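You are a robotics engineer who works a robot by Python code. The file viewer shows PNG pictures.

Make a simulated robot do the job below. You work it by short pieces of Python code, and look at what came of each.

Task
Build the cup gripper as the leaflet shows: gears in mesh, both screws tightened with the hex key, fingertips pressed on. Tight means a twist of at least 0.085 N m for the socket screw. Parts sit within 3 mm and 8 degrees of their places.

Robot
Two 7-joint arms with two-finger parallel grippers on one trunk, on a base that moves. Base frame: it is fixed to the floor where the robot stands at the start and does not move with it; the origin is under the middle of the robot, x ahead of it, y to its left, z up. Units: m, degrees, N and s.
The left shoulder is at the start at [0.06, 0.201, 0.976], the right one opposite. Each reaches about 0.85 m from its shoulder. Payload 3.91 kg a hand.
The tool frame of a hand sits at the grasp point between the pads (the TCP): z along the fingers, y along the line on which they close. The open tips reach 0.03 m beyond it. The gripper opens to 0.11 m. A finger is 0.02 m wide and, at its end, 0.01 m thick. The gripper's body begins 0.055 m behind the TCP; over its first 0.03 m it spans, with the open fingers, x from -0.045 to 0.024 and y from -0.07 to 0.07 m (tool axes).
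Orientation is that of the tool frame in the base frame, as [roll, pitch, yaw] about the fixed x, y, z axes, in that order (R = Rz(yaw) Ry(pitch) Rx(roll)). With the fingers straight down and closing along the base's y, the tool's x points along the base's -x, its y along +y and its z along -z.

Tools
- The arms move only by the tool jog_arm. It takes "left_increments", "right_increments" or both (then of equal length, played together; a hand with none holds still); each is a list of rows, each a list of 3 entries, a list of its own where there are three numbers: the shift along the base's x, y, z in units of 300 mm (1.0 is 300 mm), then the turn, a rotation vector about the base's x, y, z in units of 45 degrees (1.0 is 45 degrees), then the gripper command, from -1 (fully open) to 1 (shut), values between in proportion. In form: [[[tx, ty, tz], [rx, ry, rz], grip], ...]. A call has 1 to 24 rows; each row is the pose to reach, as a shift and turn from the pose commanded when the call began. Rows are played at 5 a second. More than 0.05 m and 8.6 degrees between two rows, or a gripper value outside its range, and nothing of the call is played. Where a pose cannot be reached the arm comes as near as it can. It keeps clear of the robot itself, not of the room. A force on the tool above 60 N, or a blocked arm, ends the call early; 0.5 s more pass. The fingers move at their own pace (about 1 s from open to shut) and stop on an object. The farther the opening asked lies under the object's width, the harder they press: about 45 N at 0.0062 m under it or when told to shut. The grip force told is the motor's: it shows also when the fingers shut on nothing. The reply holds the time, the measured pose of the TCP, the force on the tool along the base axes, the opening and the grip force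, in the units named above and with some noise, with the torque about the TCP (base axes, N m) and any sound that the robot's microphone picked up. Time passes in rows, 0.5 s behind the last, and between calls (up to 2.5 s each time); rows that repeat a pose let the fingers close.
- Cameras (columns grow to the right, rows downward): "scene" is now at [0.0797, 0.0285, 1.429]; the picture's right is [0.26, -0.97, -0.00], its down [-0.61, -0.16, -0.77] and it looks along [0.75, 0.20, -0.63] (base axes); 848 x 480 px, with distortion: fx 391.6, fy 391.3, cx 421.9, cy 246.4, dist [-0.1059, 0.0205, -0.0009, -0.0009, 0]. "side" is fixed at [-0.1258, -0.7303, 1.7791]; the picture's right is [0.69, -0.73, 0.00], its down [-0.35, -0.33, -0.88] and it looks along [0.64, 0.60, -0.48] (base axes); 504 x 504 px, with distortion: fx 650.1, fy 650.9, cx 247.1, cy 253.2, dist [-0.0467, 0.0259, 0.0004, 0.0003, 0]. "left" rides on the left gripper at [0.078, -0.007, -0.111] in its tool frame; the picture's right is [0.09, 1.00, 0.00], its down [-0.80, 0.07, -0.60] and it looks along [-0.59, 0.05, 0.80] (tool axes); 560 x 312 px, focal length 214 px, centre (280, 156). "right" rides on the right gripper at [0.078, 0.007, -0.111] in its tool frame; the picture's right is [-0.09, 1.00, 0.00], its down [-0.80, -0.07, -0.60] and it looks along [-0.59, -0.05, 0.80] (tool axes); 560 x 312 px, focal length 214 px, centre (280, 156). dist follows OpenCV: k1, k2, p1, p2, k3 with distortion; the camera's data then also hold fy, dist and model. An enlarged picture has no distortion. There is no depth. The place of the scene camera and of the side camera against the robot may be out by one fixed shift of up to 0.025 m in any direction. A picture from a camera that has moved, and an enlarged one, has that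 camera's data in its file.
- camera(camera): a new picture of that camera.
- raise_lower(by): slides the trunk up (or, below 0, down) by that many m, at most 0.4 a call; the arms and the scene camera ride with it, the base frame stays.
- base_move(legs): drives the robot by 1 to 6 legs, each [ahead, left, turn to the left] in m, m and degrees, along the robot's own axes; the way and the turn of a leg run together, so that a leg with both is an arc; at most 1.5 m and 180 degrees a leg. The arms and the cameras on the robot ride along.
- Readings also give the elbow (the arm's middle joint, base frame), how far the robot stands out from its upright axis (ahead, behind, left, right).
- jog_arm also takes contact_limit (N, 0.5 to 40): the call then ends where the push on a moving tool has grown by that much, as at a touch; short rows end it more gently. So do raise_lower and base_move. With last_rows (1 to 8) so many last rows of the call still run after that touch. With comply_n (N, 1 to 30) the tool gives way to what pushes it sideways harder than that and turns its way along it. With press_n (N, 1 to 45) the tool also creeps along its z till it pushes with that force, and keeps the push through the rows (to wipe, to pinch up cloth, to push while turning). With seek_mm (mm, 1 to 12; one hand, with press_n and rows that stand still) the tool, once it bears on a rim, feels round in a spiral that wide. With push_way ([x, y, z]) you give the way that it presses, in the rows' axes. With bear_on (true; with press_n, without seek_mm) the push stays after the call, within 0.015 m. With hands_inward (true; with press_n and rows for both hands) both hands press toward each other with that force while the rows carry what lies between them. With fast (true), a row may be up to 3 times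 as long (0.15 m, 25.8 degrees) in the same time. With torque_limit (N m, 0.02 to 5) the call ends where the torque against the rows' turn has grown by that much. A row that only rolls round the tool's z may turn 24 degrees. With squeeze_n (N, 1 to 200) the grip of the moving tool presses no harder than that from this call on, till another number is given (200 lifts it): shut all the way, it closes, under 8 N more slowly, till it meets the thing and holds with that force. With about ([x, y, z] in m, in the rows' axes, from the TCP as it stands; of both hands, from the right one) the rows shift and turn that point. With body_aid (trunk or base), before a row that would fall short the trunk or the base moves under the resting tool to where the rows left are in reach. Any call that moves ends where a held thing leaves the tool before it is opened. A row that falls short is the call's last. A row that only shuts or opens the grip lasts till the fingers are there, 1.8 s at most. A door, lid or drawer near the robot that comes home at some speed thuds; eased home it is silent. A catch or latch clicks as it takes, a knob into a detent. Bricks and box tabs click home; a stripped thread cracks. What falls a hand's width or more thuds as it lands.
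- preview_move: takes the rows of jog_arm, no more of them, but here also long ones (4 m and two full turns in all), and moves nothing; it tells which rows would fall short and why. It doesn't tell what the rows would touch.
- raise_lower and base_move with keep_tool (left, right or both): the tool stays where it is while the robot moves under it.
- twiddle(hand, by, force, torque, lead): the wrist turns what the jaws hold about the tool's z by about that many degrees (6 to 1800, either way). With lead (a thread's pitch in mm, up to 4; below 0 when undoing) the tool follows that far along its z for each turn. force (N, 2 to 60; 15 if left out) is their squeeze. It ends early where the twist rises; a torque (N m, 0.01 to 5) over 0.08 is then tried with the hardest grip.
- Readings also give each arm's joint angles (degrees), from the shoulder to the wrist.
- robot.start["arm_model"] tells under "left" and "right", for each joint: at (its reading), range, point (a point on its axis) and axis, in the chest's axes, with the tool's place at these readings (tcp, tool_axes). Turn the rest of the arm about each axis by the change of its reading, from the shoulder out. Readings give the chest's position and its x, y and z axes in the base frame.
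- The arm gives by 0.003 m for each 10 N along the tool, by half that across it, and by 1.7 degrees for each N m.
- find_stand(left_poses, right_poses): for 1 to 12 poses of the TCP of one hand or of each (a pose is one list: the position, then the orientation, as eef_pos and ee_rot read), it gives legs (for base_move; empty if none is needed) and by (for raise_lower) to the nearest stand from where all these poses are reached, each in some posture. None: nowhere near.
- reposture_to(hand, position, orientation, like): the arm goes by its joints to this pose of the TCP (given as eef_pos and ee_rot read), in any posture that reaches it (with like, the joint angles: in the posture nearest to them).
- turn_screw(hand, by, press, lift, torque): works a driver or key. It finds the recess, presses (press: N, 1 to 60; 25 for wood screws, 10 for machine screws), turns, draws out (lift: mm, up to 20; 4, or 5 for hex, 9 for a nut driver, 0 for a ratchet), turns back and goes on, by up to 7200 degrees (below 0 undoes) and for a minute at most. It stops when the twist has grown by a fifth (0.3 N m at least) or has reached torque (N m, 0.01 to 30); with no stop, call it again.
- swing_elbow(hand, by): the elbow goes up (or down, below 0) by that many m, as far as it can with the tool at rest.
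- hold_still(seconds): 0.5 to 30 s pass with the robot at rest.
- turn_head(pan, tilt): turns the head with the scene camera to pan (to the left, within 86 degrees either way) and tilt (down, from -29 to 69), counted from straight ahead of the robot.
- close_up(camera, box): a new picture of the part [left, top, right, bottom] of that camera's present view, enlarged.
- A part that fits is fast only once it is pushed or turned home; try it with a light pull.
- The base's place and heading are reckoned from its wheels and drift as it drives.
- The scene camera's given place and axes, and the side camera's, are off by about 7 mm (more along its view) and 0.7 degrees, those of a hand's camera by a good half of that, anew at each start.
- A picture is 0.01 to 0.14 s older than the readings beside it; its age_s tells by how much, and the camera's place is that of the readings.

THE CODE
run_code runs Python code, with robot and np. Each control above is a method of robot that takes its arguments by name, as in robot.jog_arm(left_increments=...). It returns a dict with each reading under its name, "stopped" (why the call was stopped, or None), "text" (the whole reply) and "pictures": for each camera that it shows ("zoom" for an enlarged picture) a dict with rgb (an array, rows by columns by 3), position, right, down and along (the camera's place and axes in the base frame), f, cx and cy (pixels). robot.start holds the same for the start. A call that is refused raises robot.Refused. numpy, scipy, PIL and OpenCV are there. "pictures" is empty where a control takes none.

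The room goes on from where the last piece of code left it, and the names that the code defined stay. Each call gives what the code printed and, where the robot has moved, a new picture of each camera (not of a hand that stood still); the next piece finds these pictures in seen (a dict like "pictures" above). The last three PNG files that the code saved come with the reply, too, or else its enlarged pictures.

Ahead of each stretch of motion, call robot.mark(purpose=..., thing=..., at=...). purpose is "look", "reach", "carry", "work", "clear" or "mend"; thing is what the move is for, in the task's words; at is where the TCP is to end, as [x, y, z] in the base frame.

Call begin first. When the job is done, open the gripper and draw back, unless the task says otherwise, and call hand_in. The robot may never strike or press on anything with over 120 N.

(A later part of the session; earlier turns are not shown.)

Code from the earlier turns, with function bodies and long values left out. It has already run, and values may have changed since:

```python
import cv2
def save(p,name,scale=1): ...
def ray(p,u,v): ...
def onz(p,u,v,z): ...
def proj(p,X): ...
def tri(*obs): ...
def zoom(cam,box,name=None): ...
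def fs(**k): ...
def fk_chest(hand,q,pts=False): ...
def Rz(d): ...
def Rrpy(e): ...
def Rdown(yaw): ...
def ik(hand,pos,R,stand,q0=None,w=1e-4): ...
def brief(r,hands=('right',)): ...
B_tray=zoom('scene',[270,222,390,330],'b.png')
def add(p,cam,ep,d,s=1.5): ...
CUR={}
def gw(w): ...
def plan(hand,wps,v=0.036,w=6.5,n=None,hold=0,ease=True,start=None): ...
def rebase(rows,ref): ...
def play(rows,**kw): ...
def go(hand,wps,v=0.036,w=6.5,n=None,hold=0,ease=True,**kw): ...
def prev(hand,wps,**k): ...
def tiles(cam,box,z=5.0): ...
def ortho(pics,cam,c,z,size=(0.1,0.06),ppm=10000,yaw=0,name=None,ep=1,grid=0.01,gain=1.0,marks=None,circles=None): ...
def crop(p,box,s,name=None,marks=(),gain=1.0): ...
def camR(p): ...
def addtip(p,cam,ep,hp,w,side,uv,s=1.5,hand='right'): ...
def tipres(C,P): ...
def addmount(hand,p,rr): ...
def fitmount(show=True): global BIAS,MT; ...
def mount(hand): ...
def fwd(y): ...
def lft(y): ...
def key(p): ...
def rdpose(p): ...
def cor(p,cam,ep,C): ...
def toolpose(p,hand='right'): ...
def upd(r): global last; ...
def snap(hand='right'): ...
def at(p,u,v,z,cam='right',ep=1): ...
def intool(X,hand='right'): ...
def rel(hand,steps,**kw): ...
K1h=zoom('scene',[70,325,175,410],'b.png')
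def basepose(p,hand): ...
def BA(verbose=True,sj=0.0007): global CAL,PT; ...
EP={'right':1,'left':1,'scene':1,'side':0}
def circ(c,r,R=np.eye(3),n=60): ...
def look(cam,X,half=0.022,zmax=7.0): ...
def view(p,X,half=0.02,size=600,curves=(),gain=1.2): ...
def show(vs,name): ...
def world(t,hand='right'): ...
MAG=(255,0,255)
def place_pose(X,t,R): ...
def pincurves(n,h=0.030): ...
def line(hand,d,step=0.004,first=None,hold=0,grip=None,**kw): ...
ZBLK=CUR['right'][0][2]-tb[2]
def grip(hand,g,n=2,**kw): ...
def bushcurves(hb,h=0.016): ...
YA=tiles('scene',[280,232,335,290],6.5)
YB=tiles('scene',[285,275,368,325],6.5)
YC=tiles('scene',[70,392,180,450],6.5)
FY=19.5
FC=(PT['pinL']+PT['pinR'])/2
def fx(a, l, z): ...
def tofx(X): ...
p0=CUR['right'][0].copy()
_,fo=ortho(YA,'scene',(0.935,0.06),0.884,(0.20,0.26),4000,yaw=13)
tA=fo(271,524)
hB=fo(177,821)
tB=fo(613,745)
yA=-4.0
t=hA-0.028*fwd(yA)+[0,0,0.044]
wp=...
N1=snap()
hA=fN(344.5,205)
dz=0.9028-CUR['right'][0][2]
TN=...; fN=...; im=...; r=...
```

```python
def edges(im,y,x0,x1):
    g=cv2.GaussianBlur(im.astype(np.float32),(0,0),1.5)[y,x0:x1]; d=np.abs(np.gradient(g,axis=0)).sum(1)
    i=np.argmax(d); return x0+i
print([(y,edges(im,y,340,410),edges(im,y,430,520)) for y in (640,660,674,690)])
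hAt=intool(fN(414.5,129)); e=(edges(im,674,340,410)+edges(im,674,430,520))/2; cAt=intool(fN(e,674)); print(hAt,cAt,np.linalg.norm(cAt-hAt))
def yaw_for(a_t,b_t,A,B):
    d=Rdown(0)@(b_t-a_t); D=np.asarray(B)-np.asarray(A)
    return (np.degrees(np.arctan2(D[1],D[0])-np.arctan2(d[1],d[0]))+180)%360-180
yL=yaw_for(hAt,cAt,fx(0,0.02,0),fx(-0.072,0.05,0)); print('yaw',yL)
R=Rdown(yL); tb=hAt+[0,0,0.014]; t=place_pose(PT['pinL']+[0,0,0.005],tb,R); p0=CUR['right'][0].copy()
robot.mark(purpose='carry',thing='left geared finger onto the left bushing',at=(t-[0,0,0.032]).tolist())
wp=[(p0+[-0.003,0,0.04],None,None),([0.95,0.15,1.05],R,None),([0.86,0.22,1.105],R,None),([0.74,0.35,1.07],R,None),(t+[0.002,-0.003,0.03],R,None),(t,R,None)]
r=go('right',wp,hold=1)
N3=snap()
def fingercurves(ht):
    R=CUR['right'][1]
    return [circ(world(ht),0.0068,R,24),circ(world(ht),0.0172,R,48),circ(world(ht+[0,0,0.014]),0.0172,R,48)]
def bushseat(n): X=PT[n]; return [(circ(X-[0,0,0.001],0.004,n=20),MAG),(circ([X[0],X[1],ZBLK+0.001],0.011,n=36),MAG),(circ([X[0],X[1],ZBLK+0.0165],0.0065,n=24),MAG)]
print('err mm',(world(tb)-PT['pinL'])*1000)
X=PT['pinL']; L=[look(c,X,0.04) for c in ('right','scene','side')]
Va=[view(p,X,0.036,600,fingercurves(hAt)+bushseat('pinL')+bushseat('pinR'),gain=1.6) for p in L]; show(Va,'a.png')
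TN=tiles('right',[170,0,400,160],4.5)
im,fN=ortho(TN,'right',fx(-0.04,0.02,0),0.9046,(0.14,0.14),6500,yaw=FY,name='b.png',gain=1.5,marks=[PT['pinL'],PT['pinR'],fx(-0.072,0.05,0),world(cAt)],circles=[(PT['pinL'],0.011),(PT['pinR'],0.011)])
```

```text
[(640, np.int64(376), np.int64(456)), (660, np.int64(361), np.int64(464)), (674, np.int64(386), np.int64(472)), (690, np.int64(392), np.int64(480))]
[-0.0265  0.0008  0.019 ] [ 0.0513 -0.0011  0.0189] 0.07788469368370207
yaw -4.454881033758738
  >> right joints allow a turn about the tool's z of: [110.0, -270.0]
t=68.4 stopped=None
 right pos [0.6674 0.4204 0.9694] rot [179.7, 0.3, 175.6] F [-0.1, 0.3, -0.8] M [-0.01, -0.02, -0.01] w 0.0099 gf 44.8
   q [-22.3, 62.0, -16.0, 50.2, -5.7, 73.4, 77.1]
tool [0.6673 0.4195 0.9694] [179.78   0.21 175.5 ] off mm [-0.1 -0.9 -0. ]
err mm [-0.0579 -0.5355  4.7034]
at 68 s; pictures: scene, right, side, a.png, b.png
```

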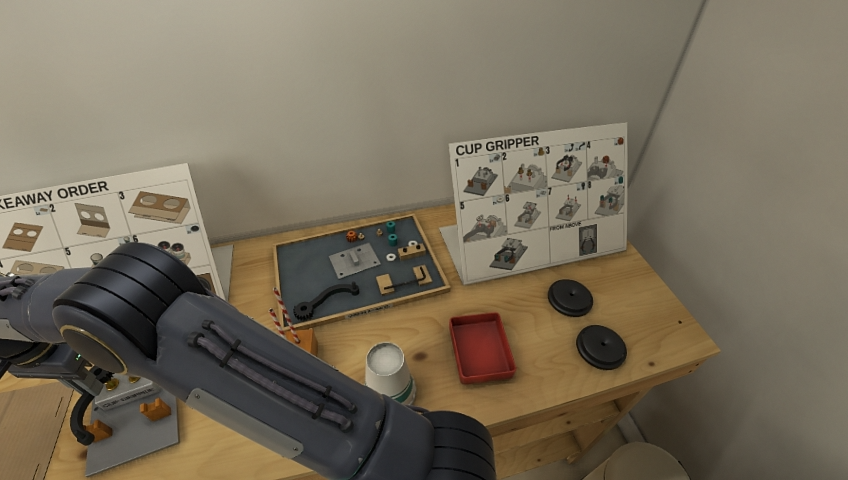

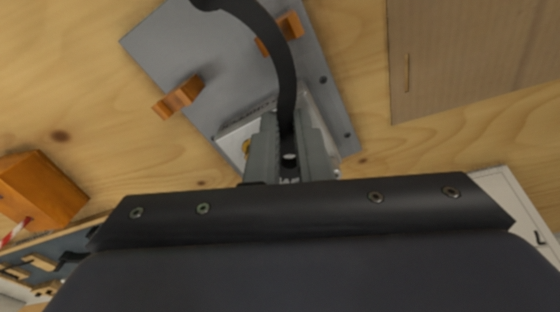

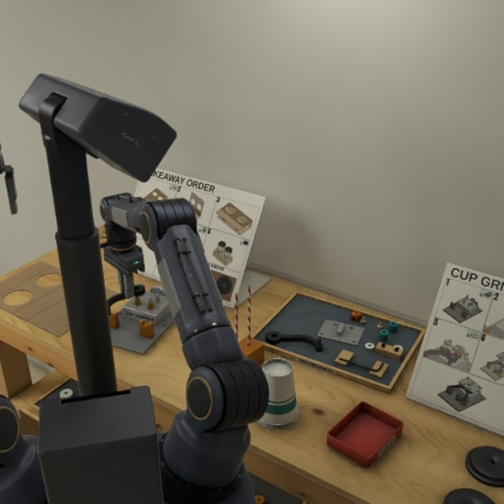

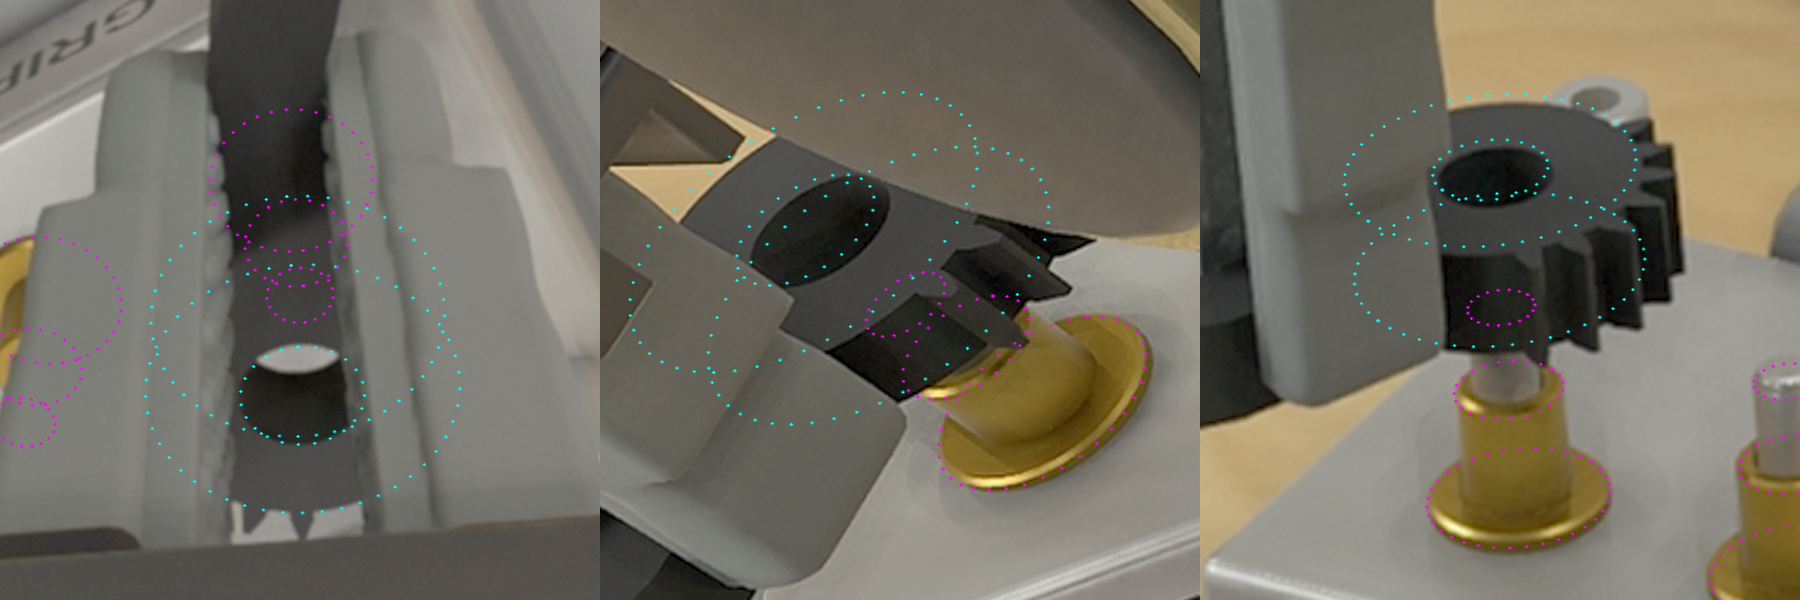

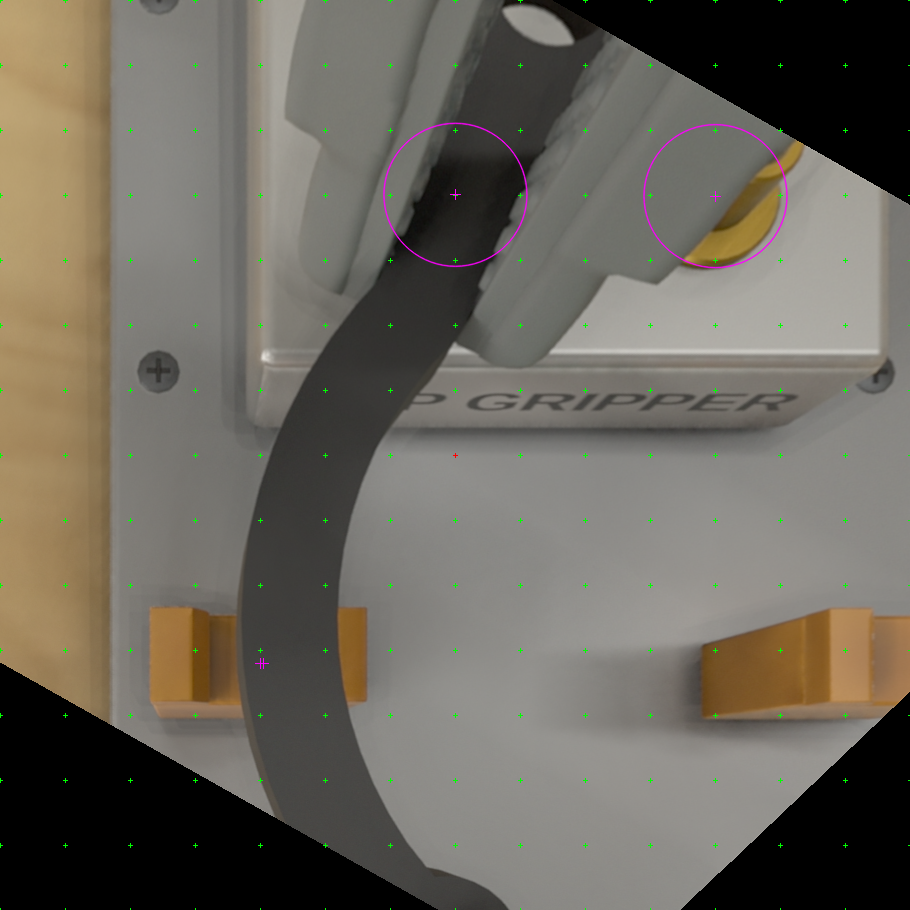

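```python
def addo(p,cam,f,d,s=0.4):
    q=cor(p,cam,EP[cam],CAL); add(p,cam,EP[cam],{n:tuple(proj(q,f(*uv))) for n,uv in d.items()},s)
addo(N3,'right',fN,dict(sFL=(158,371),sFR=(876,372)),0.25)
add(Va[0],'right',1,dict(h1=(302,394)),2); add(Va[1],'scene',1,dict(h1=(220,232)),2); add(Va[2],'side',0,dict(h1=(295,178)),2)
BA(['h1','pinL']); CUR['right']=toolpose(N3); print((PT['h1']-PT['pinL'])*1000,intool(PT['h1']),hAt)
```

```text
rms 0.37 right [-0.0047  0.0025  0.0074  0.0005 -0.0023  0.0084] [0.0003 0.0007 0.0009 0.0017 0.0015 0.0012] tip [0.0001 0.0002 0.    ]
h1 [0.6943 0.4179 0.9495] +- [0.8 0.5 1.1]
pinL [0.6942 0.4191 0.932 ] +- [0.8 0.5 1.1]
[[0.1, -0.0, 0.0], [0.1, -0.3, -0.3], [-0.6, -0.1, 0.2], [0.4, -0.1, 0.1], [-0.2, -0.0, -0.1], [0.3, -0.2, 0.4], [0.3, 0.8, 0.2], [-0.2, 0.1, -0.5], [-0.2, -0.0, -0.1]]
[ 0.1243 -1.2126 17.4411] [-0.0269  0.0007  0.0197] [-0.0265  0.0008  0.019 ]
at 68 s; pictures: none, as the robot has not moved
```

```python
z0=CUR['right'][0][2]
r=line('right',[0,0,-0.034],0.003,first=[-0.0003,0.0011,0],contact_limit=4)
print('went down mm',(z0-CUR['right'][0][2])*1000)
N4=snap(); X=PT['pinL']; L=[look(c,X-[0,0,0.015],0.04) for c in ('right','scene','side')]
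show([view(p,X-[0,0,0.015],0.036,500,gain=1.6) for p in L],'a.png')
X=fx(-0.072,0.05,0.91); L=[look(c,X,0.04) for c in ('right','scene','side')]
show([view(p,X,0.036,500,gain=1.6) for p in L],'b.png')
```

```text
>> right joints allow a turn about the tool's z of: [110.0, -270.0] | stopped in row 12 (right hand): the force on the tool changed by as much as was asked; the commanded pose now lies on the row's line, as far along as the tool got
t=71.5 stopped=stopped in row 12 (right hand): the force on the tool changed by as much as was asked; the commanded pose now lies on the row's line, as far along as the tool got
 right pos [0.6661 0.4217 0.9395] rot [179.7, 0.3, 175.6] F [0.2, 0.4, 1.0] M [0.01, -0.01, -0.03] w 0.0099 gf 44.5
   q [-21.5, 64.3, -15.9, 51.5, -5.6, 69.8, 77.2]
went down mm 29.600328087158843
tool [0.6666 0.4211 0.9387] [179.8    0.19 175.53] off mm [ 0.5 -0.6 -0.8]
at 72 s; pictures: scene, right, side, a.png, b.png
```

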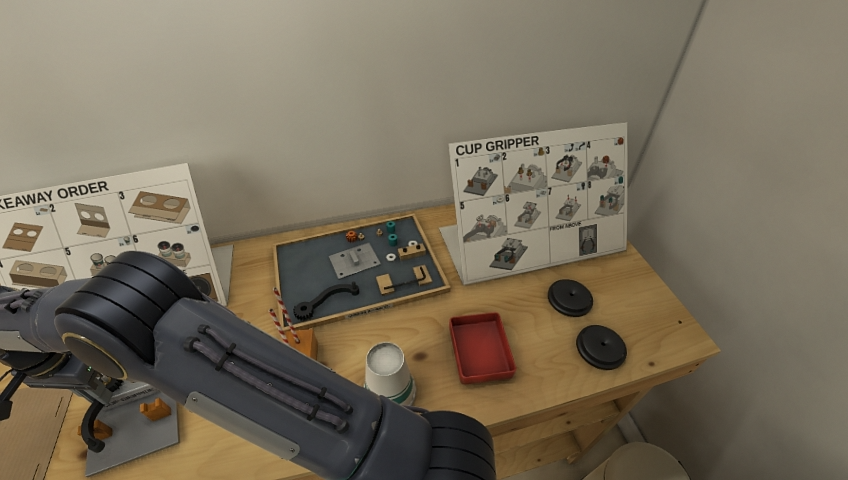

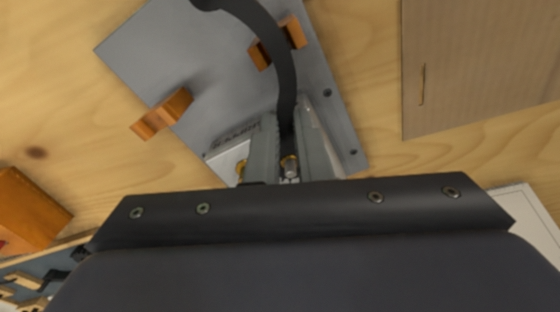

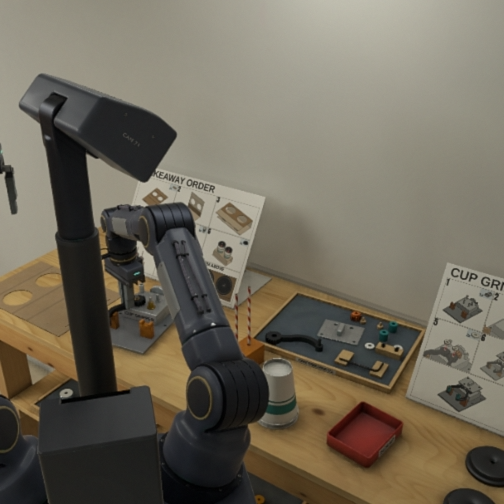

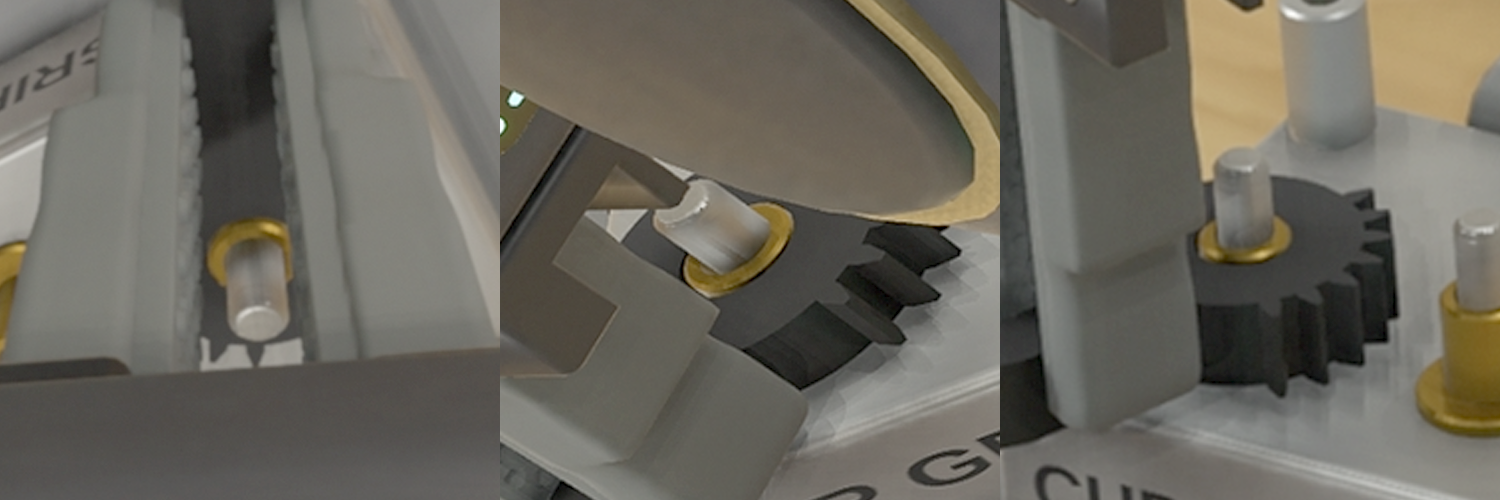

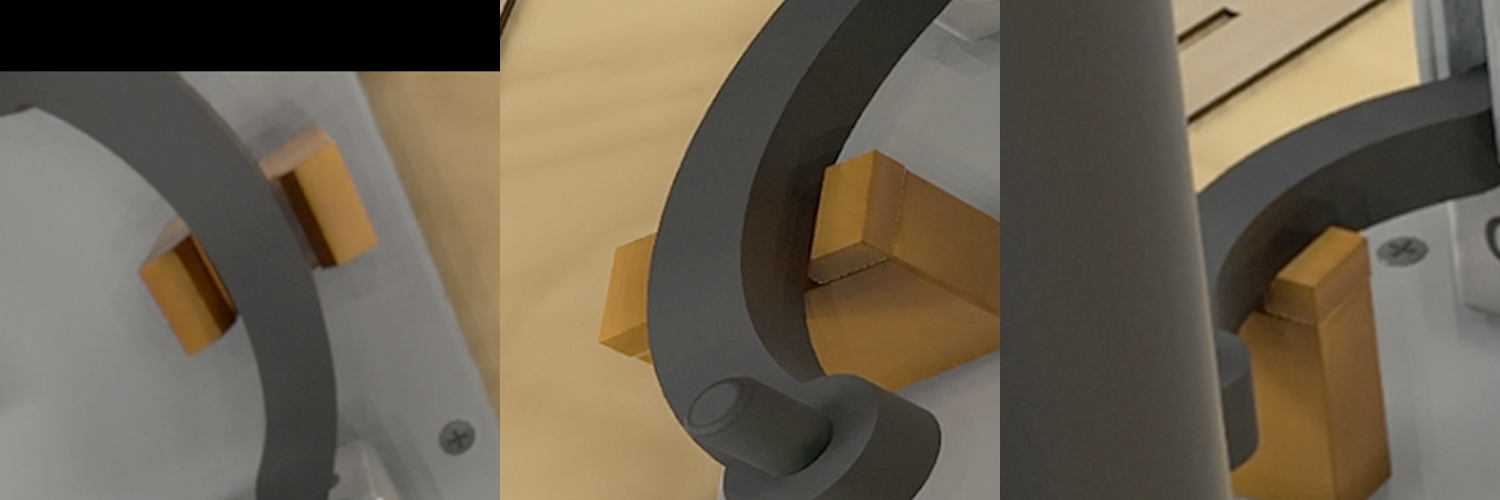

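```python
p0=CUR['right'][0].copy()
robot.mark(purpose='clear',thing='left geared finger',at=(p0+[0,0,0.05]).tolist())
r=rel('right',[([0,0,0],None,gw(0.021))]*2+[([0,0,z],None,None) for z in (0.004,0.014,0.03,0.05)])
yB=129.9; t=hB-0.027*fwd(yB)+[0,0,0.044]
robot.mark(purpose='reach',thing='right geared finger',at=(t-[0,0,0.026]).tolist())
wp=[([0.72,0.34,1.07],Rdown(25),None),([0.83,0.2,1.105],Rdown(80),None),(t+[0.008,0.015,0.12],Rdown(122),None),(t+[0,0,0.04],Rdown(yB),None),(t,Rdown(yB),None)]
prev('right',wp,w=7.5)
r=go('right',wp,w=7.5,hold=1)
O1=snap(); TN=tiles('right',[200,0,380,175],4.5)
im,fN=ortho(TN,'right',hB-0.04*fwd(yB),0.8835,(0.10,0.14),7000,yaw=yB,name='a.png',gain=2.0,marks=[hB,CUR['right'][0]])
YC=tiles('scene',[70,345,180,460],5)
ortho(YC,'scene',fx(-0.04,0,0),0.9186,(0.16,0.2),5000,yaw=FY,name='b.png',gain=1.6,marks=[PT['pinL'],PT['pinR'],fx(-0.072,0.05,0)])
```

```text
>> right joints allow a turn about the tool's z of: [110.0, -260.0]
t=73.5 stopped=None
 right pos [0.6673 0.4211 0.9884] rot [179.8, 0.3, 175.6] F [0.2, 0.1, 1.2] M [0.0, 0.03, -0.02] w 0.0209 gf 0.0
   q [-22.8, 61.4, -16.1, 48.0, -5.6, 76.4, 77.0]
26 rows
every row is in reach
  >> right joints allow a turn about the tool's z of: [320.0, -100.0]
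  >> right joints allow a turn about the tool's z of: [320.0, -100.0]
t=80.1 stopped=None
 right pos [0.8665 0.0771 0.9281] rot [179.9, 0.1, -50.4] F [0.2, 0.7, 0.3] M [-0.01, -0.03, -0.01] w 0.0209 gf 0.1
   q [24.6, 29.1, -1.2, 92.7, -22.6, 51.5, -85.4]
tool [0.8663 0.0771 0.9281] [179.92  -0.13 -50.3 ] off mm [-0.2 -0.   0. ]
at 80 s; pictures: scene, right, side, a.png, b.png
```

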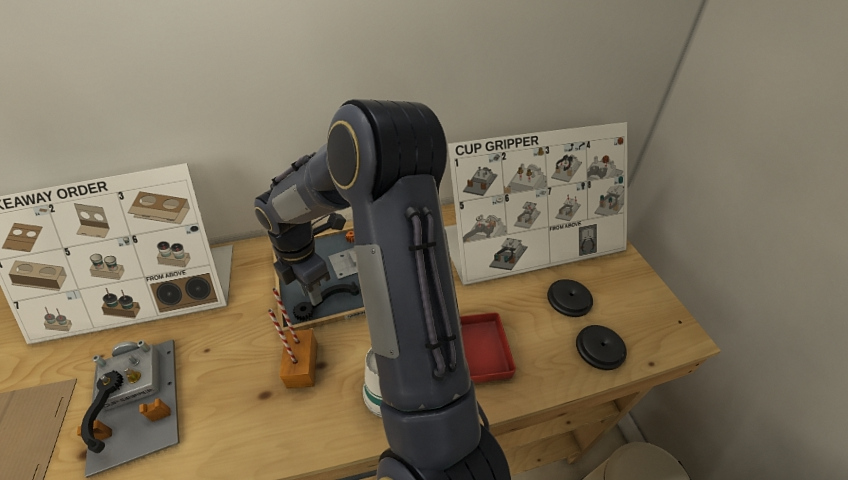

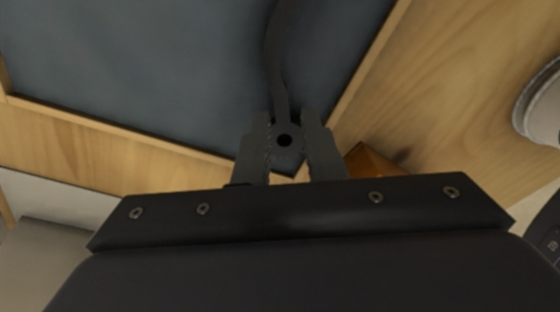

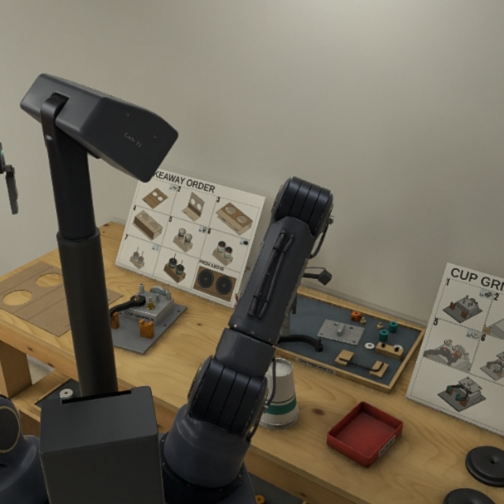

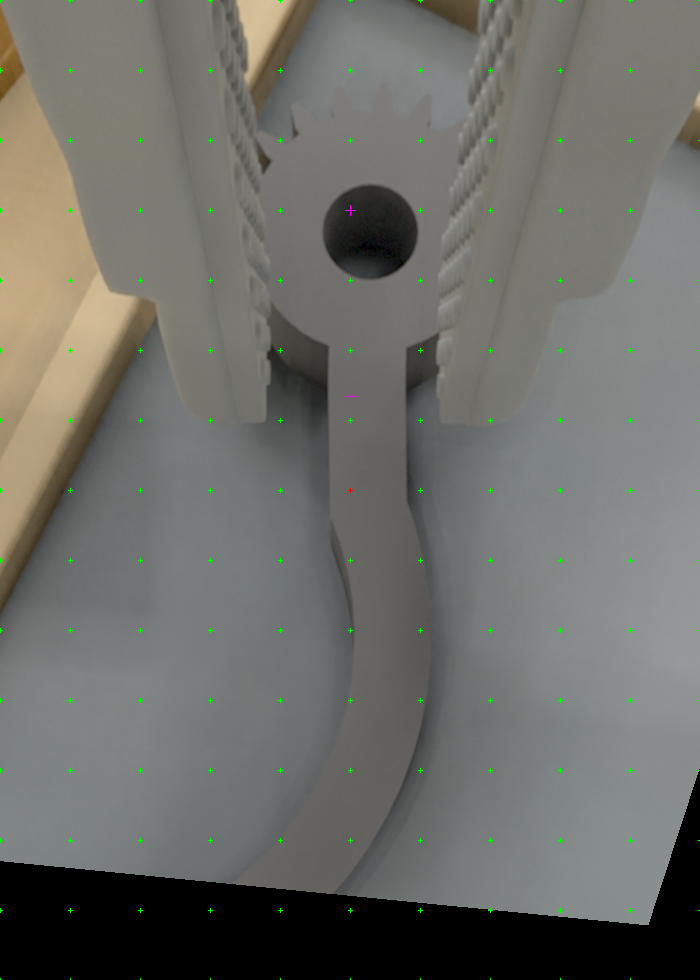

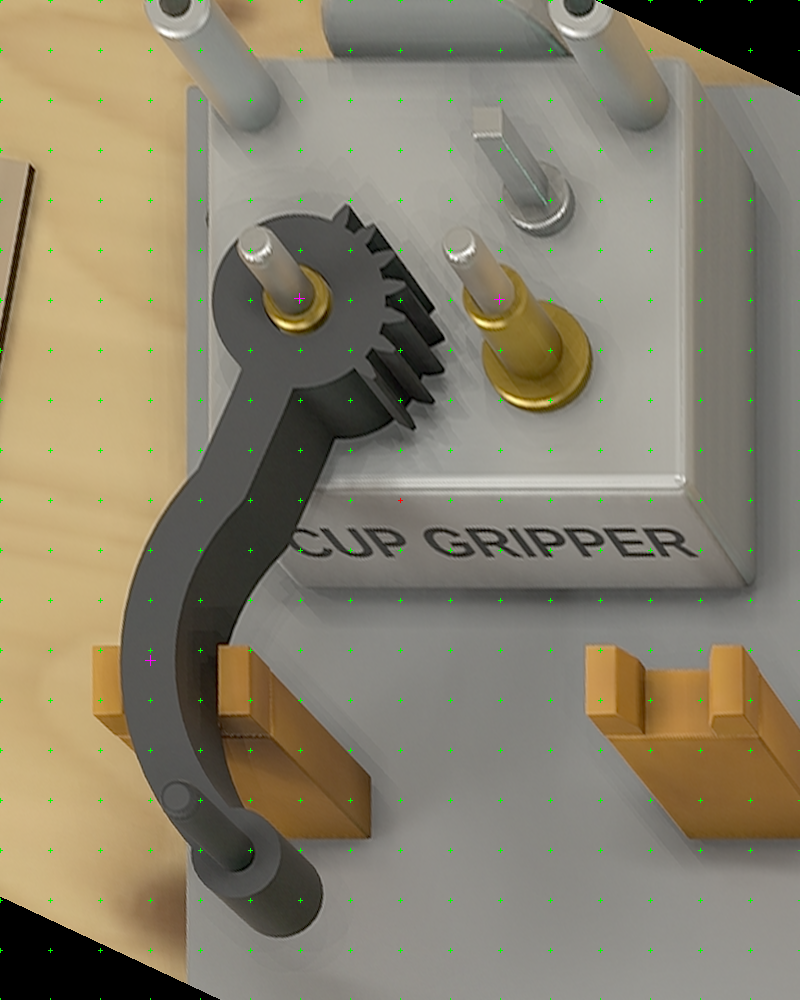

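```python
hB2=fN(370.5,231); tg=fN(368,421); d=tg-CUR['right'][0]; d[2]=0; print(d)
addo(O1,'right',fN,dict(fBhole=(370.5,231)),0.2)
add(YB[0],'scene',1,dict(fBhole=tuple(proj(cor(YB[0],'scene',1,CAL),hB))),2)
add(YA[0],'scene',1,dict(fAhole=tuple(proj(cor(YA[0],'scene',1,CAL),fo(272,77)))),2)
add(N1,'right',1,dict(fAhole=tuple(proj(cor(N1,'right',1,CAL),hA))),0.2)
dz=0.9028-CUR['right'][0][2]
r=rel('right',[(d*0.6+[0,0,-0.003],None,None)]+[(d+[0,0,z],None,None) for z in np.linspace(-0.007,dz,5)],contact_limit=5)
if not r['stopped']:
    r=grip('right',1,squeeze_n=45)
    BA(['fBhole','fAhole','pinR'])
    O2=snap(); TN=tiles('right',[180,0,380,185],4.5)
    im,fN=ortho(TN,'right',CUR['right'][0]-0.025*fwd(yB),0.8835,(0.12,0.14),7000,yaw=yB,name='a.png',gain=2.0,marks=[PT['fBhole'],CUR['right'][0]])
```

```text
[ 0.0042 -0.0011  0.    ]
  >> right joints allow a turn about the tool's z of: [320.0, -100.0]
t=81.7 stopped=None
 right pos [0.869  0.078  0.9038] rot [179.9, 0.0, -50.2] F [-1.0, -1.4, -0.3] M [-0.05, 0.0, -0.01] w 0.0209 gf 0.1
   q [25.6, 32.1, -1.6, 92.6, -23.0, 48.3, -85.4]
  >> right joints allow a turn about the tool's z of: [320.0, -100.0]
t=82.7 stopped=None
 right pos [0.8691 0.0765 0.9038] rot [179.9, 0.0, -50.2] F [0.0, -0.1, 0.7] M [0.01, -0.01, 0.03] w 0.0099 gf 45.0
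   q [25.7, 32.2, -1.6, 92.4, -23.0, 48.4, -85.6]
rms 0.38 right [-0.0046  0.0027  0.0076  0.0006 -0.0025  0.0084] [0.0003 0.0007 0.0009 0.0017 0.0014 0.0012] tip [-0.0002  0.0002  0.    ]
fBhole [0.8519 0.0986 0.8809] +- [0.6 0.6 1.4]
fAhole [1.0378 0.1167 0.8825] +- [1.5 0.6 1.9]
pinR [0.7076 0.3814 0.9319] +- [0.8 0.5 1.1]
[[0.1, -0.0, 0.0], [0.1, -0.2, -0.3], [-0.6, -0.2, 0.2], [0.4, -0.2, 0.1], [-0.2, -0.1, -0.1], [-0.2, 0.1, 0.1], [0.4, -0.2, 0.3], [0.1, -0.0, 0.0], [0.3, 0.8, 0.2], [-0.2, 0.1, -0.6], [-0.2, -0.0, -0.1]]
tool [0.8693 0.0765 0.9044] [179.83  -0.05 -50.31] off mm [0.2 0.  0.6]
at 83 s; pictures: scene, right, side, a.png
```

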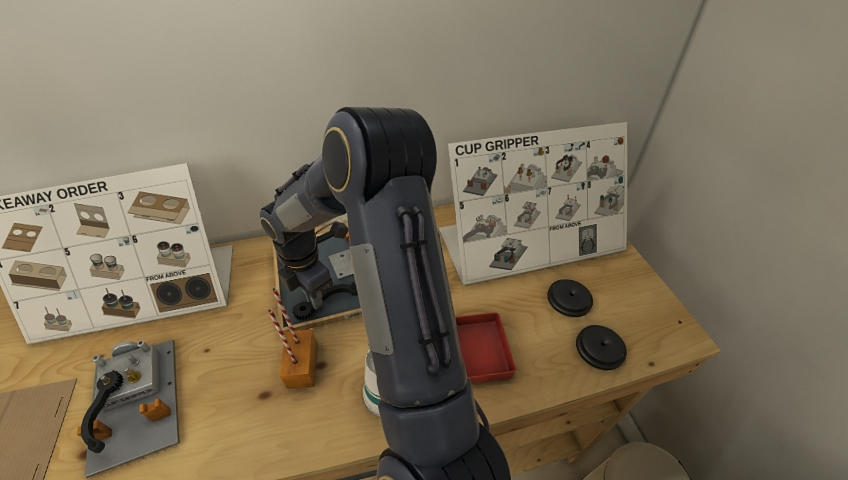

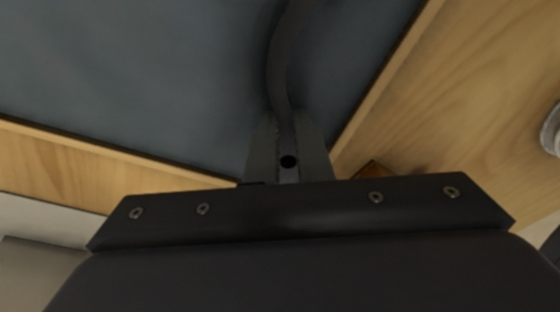

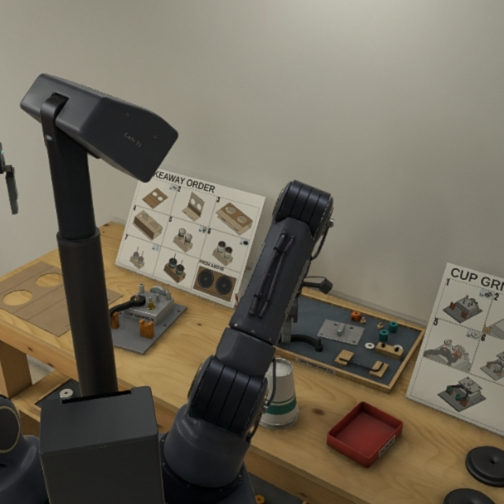

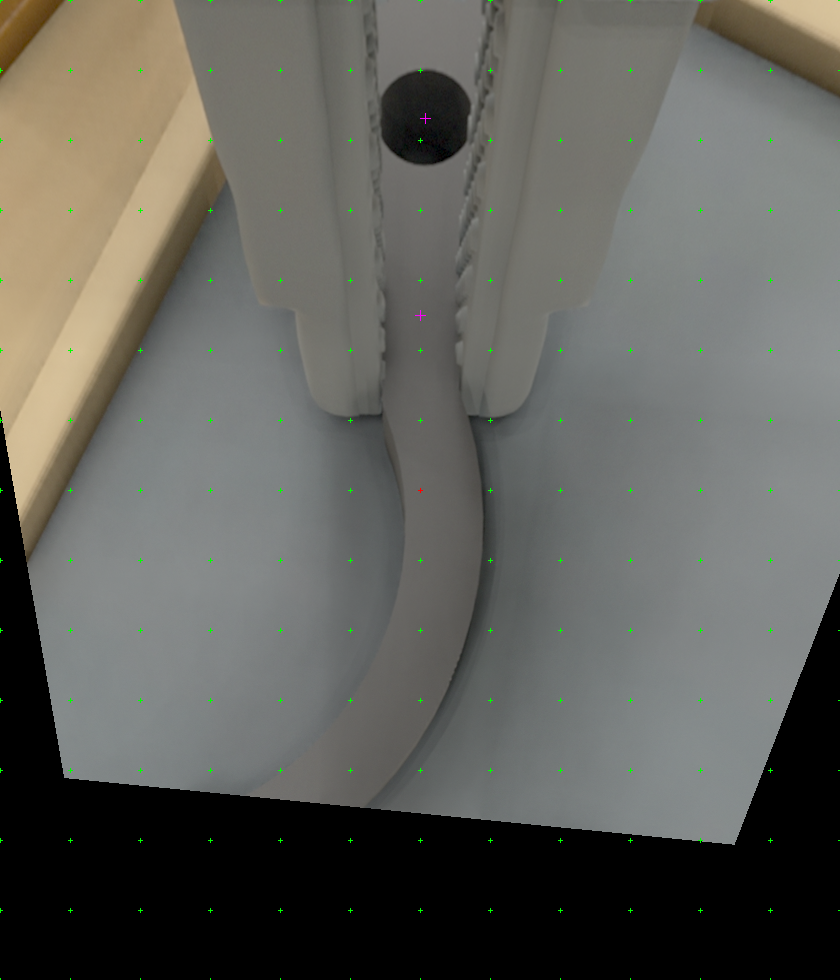

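```python
im,fN=ortho(TN,'right',CUR['right'][0]-0.025*fwd(yB),0.8835,(0.12,0.14),7000,yaw=yB)
cp=cor(O2,'right',1,CAL)['position']
def relevel(X,z,cp): return cp+(X-cp)*(z-cp[2])/(X[2]-cp[2])
e=(edges(im,662,350,400)+edges(im,662,440,490))/2; print(e)
hBt=intool(relevel(fN(425,117),0.883,cp)); cBt=intool(relevel(fN(e,662),0.883,cp)); print(hBt,cBt)
FC=(PT['pinL']+PT['pinR'])/2
yR=yaw_for(hBt,cBt,fx(0,-0.02,0),fx(-0.072,-0.05,0)); print('yaw',yR)
R=Rdown(yR); tb=hBt+[0,0,0.014]; t=place_pose(PT['pinR']+[0,0,0.003],tb,R); p0=CUR['right'][0].copy()
robot.mark(purpose='carry',thing='right geared finger onto the right bushing, in mesh',at=(t-[0,0,0.03]).tolist())
wp=[(p0+[0.001,0,0.04],None,None),([0.878,0.1,1.04],Rdown(120),None),([0.84,0.22,1.10],Rdown(85),None),([0.74,0.33,1.06],Rdown(52),None),(t+[0.002,-0.003,0.03],R,None),(t,R,None)]
r=go('right',wp,w=7.5,hold=1)
O3=snap()
print('err mm',(world(tb)-PT['pinR'])*1000)
X=PT['pinR']; L=[look(c,X,0.04) for c in ('right','scene','side')]
Va=[view(p,X,0.036,600,fingercurves(hBt)+bushseat('pinR')+[(PT['pinL'],MAG)],gain=1.6) for p in L]; show(Va,'a.png')
TN=tiles('right',[170,0,400,160],4.5)
im,fN=ortho(TN,'right',fx(-0.04,-0.01,0),0.9046,(0.16,0.14),6500,yaw=FY,name='b.png',gain=1.5,marks=[PT['pinL'],PT['pinR'],fx(-0.072,-0.05,0),world(cBt)],circles=[(PT['pinR'],0.011)])
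```

```text
414.5
[-0.0287 -0.0007  0.0214] [0.0495 0.0005 0.0215]
yaw 43.01164994187491
  >> right joints allow a turn about the tool's z of: [170.0, -220.0]
t=87.9 stopped=None
 right pos [0.6852 0.363  0.9684] rot [-179.9, 0.0, -136.6] F [-0.2, -0.6, -0.5] M [-0.02, 0.01, 0.0] w 0.0099 gf 44.9
   q [-17.9, 52.0, -10.1, 66.3, -13.0, 66.7, 30.4]
tool [0.6856 0.363  0.9687] [-179.75    0.04 -136.61] off mm [0.4 0.  0.3]
err mm [-0.6107  0.7969  1.3804]
at 88 s; pictures: scene, right, side, a.png, b.png
```

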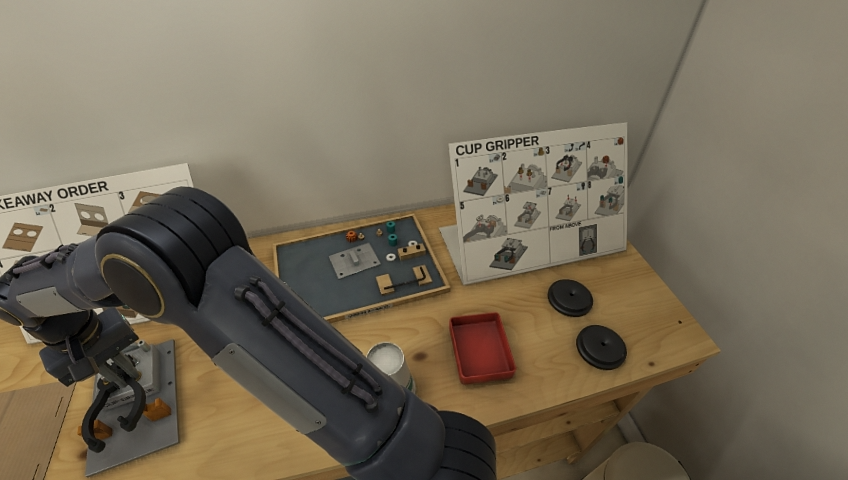

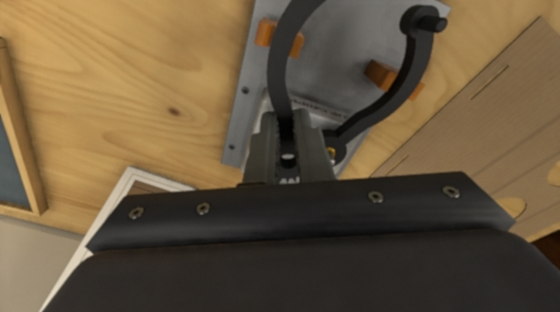

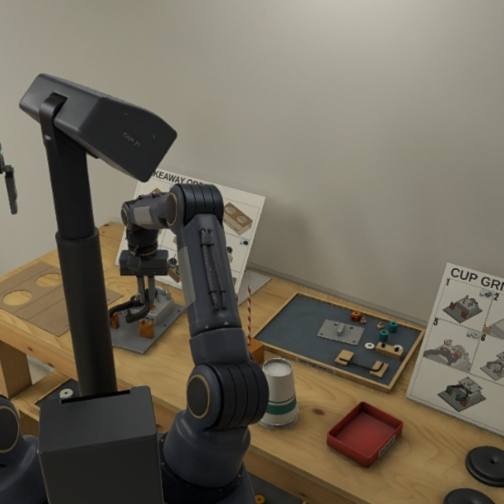

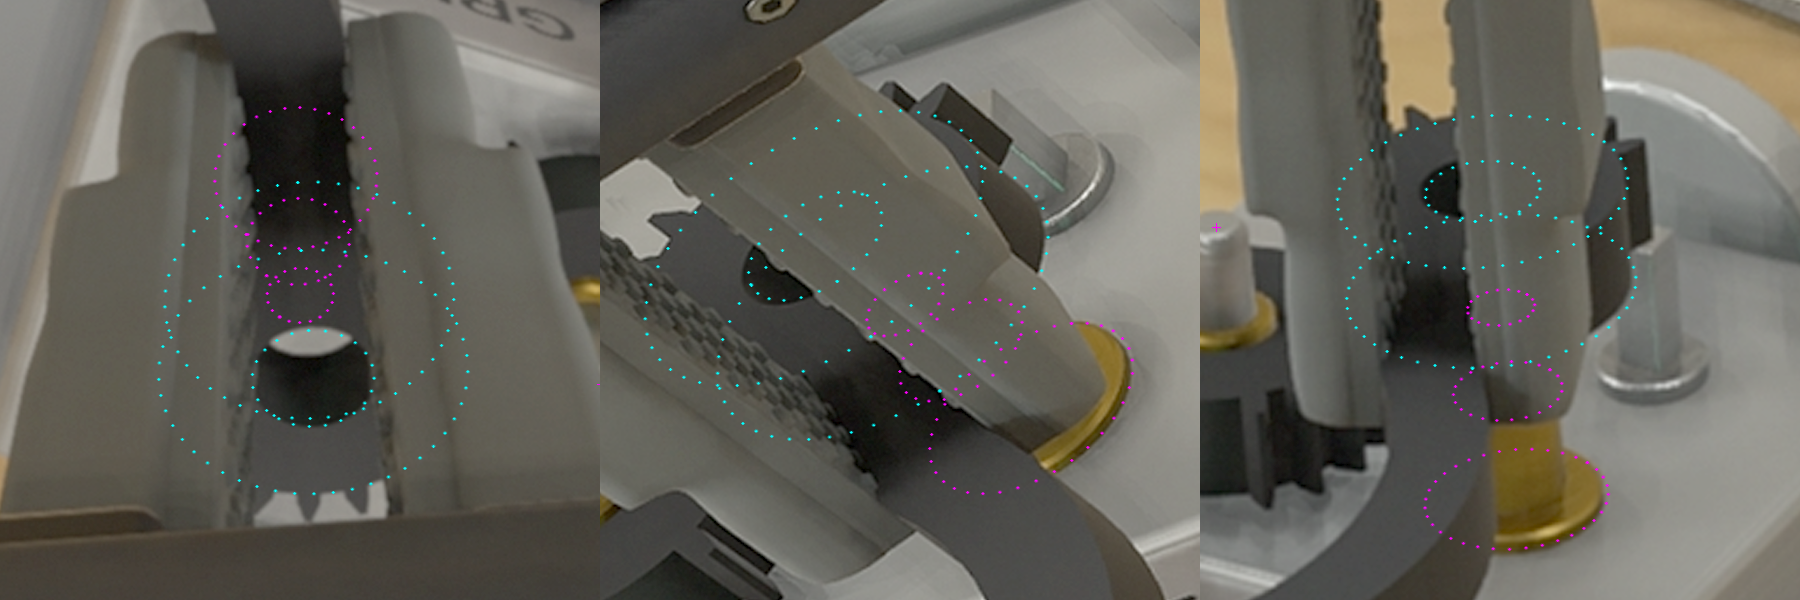

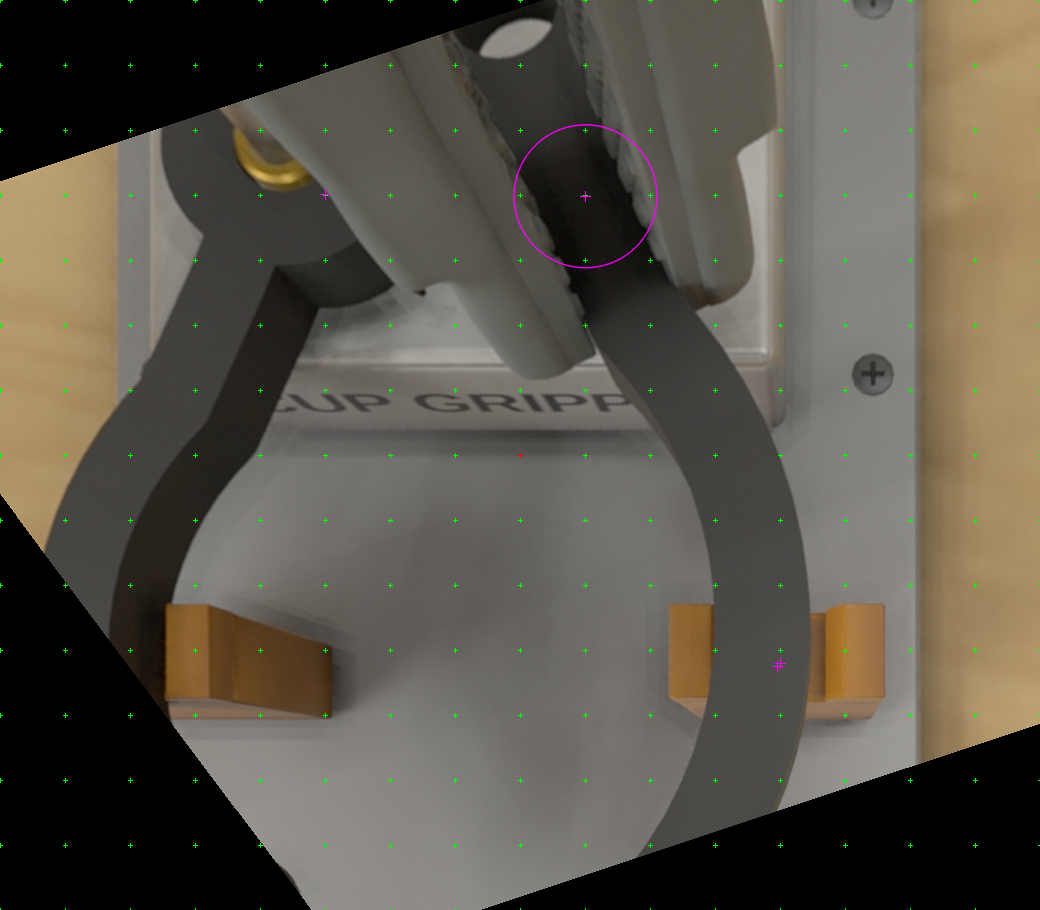

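```python
addo(O3,'right',fN,dict(sFR=(873,374)),0.25)
pr=lambda V,X: proj(cor(V,V['cam'],EP[V['cam']],CAL),X)
add(Va[0],'right',1,dict(h2=(311,375)),2); add(Va[1],'scene',1,dict(h2=tuple(pr(Va[1],world(hBt))+[-4,3])),3); add(Va[2],'side',0,dict(h2=tuple(pr(Va[2],world(hBt))+[0,1])),3)
BA(['h2','pinR']); CUR['right']=toolpose(O3); print((PT['h2']-PT['pinR'])*1000,intool(PT['h2']),hBt)
h=PT['h2']; p=look('right',h+0.008*fwd(43),0.018)
teeth=[h+0.0213*fwd(FY+18*k) for k in range(-1,5)]
ortho(p,'right',h+0.008*fwd(43),h[2],(0.04,0.04),18000,yaw=43,name='a.png',gain=1.6,marks=teeth+[h],circles=[(h,0.0172),(h,0.00675)],grid=0)
hl=PT['pinL'].copy(); hl[2]=0.9186
ortho(YC,'scene',hl,0.9186,(0.05,0.05),14000,yaw=FY,name='b.png',gain=2.0,marks=[hl+0.0213*fwd(FY-90+9+18*k) for k in range(-3,4)]+[hl],circles=[(hl,0.0172)],grid=0)
TN2=tiles('right',[240,0,330,110],5.5)
_=ortho(TN2,'right',h-0.05*fwd(43),h[2],(0.07,0.12),8000,yaw=FY,name='c.png',gain=1.6,marks=[h,h+(fx(-0.072,-0.05,0)-fx(0,-0.02,0))],circles=[(h+(fx(-0.072,-0.05,0)-fx(0,-0.02,0)),0.0055)],grid=0)
```

```text
rms 0.38 right [-0.0046  0.0027  0.0076  0.0005 -0.0025  0.0085] [0.0003 0.0007 0.0009 0.0017 0.0014 0.0012] tip [-0.0002  0.0002  0.    ]
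h2 [0.7059 0.3813 0.9482] +- [1.  1.  1.5]
pinR [0.7077 0.3814 0.9318] +- [0.7 0.5 1.1]
[[0.1, -0.0, 0.0], [0.2, -0.1, -0.4], [-0.5, -0.2, 0.2], [0.5, -0.1, 0.0], [-0.4, -0.1, 0.2], [-0.1, -0.1, -0.1], [-0.2, 0.1, 0.1], [0.4, -0.2, 0.3], [0.1, -0.0, 0.1], [0.3, 0.8, 0.2], [-0.2, 0.1, -0.6], [-0.2, -0.0, -0.1]]
[-1.81   -0.1443 16.3492] [-0.0277 -0.0008  0.0207] [-0.0287 -0.0007  0.0214]
at 88 s; pictures: a.png, b.png, c.png
```

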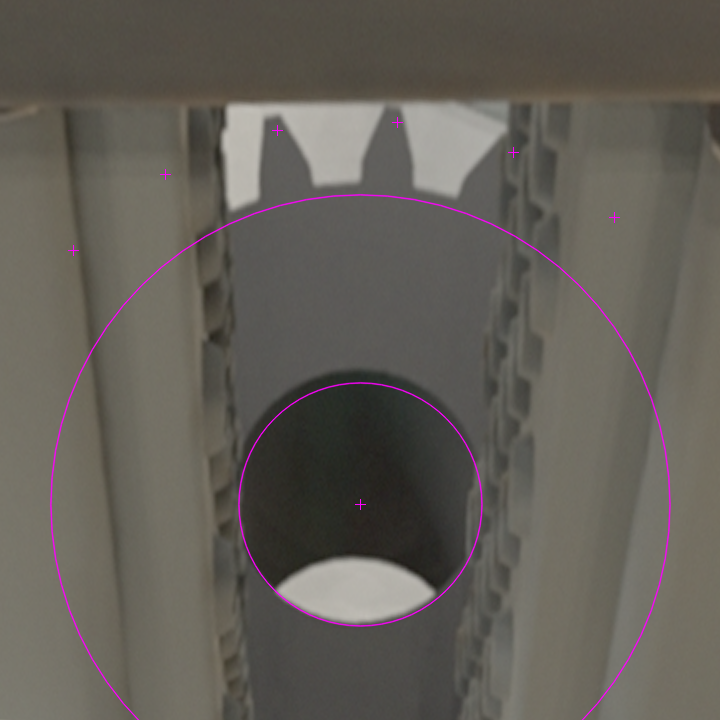

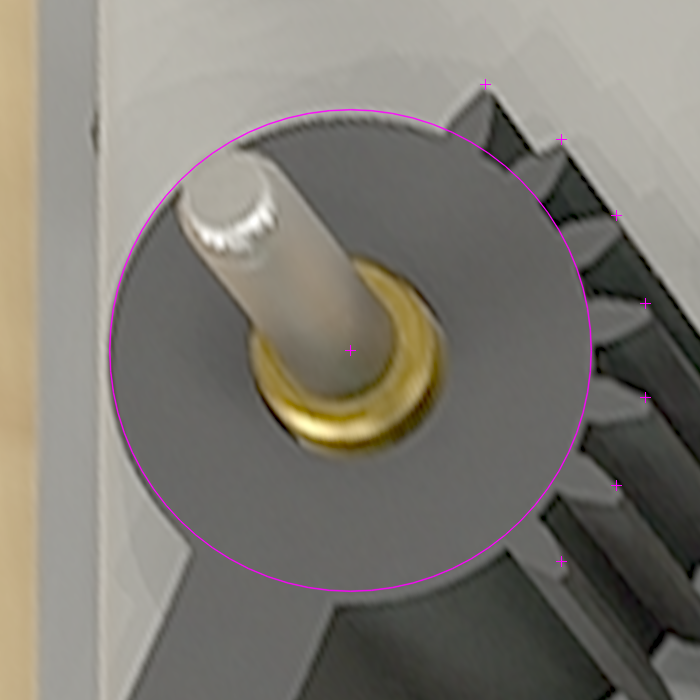

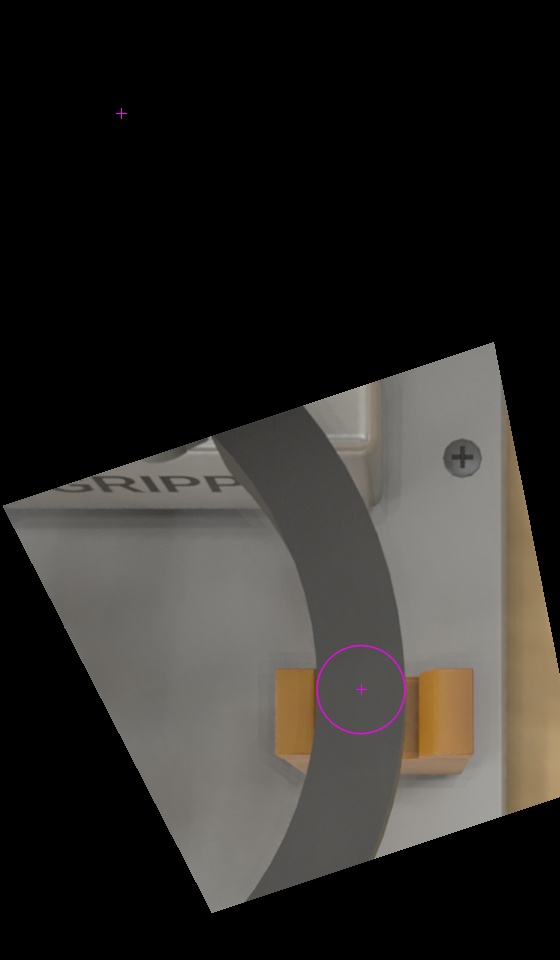

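```python
z0=CUR['right'][0][2]
r=line('right',[0,0,-0.033],0.003,first=[0.0013,-0.0002,0],contact_limit=4)
print('went down mm',(z0-CUR['right'][0][2])*1000)
O4=snap(); X=PT['pinR']; L=[look(c,X-[0,0,0.01],0.04) for c in ('right','scene','side')]
show([view(p,X-[0,0,0.01],0.036,500,gain=1.6) for p in L],'a.png')
```

```text
>> right joints allow a turn about the tool's z of: [170.0, -220.0] | stopped in row 11 (right hand): the force on the tool changed by as much as was asked; the commanded pose now lies on the row's line, as far along as the tool got
t=90.9 stopped=stopped in row 11 (right hand): the force on the tool changed by as much as was asked; the commanded pose now lies on the row's line, as far along as the tool got
 right pos [0.6881 0.362  0.9391] rot [-179.9, 0.0, -136.6] F [-0.2, 0.2, -0.3] M [0.01, 0.01, 0.01] w 0.0099 gf 45.0
   q [-16.7, 54.1, -10.2, 67.7, -13.1, 62.9, 30.3]
went down mm 29.45611736108711
tool [0.688  0.3615 0.94  ] [-179.71    0.   -136.62] off mm [-0.1 -0.5  0.9]
at 91 s; pictures: scene, right, side, a.png
```

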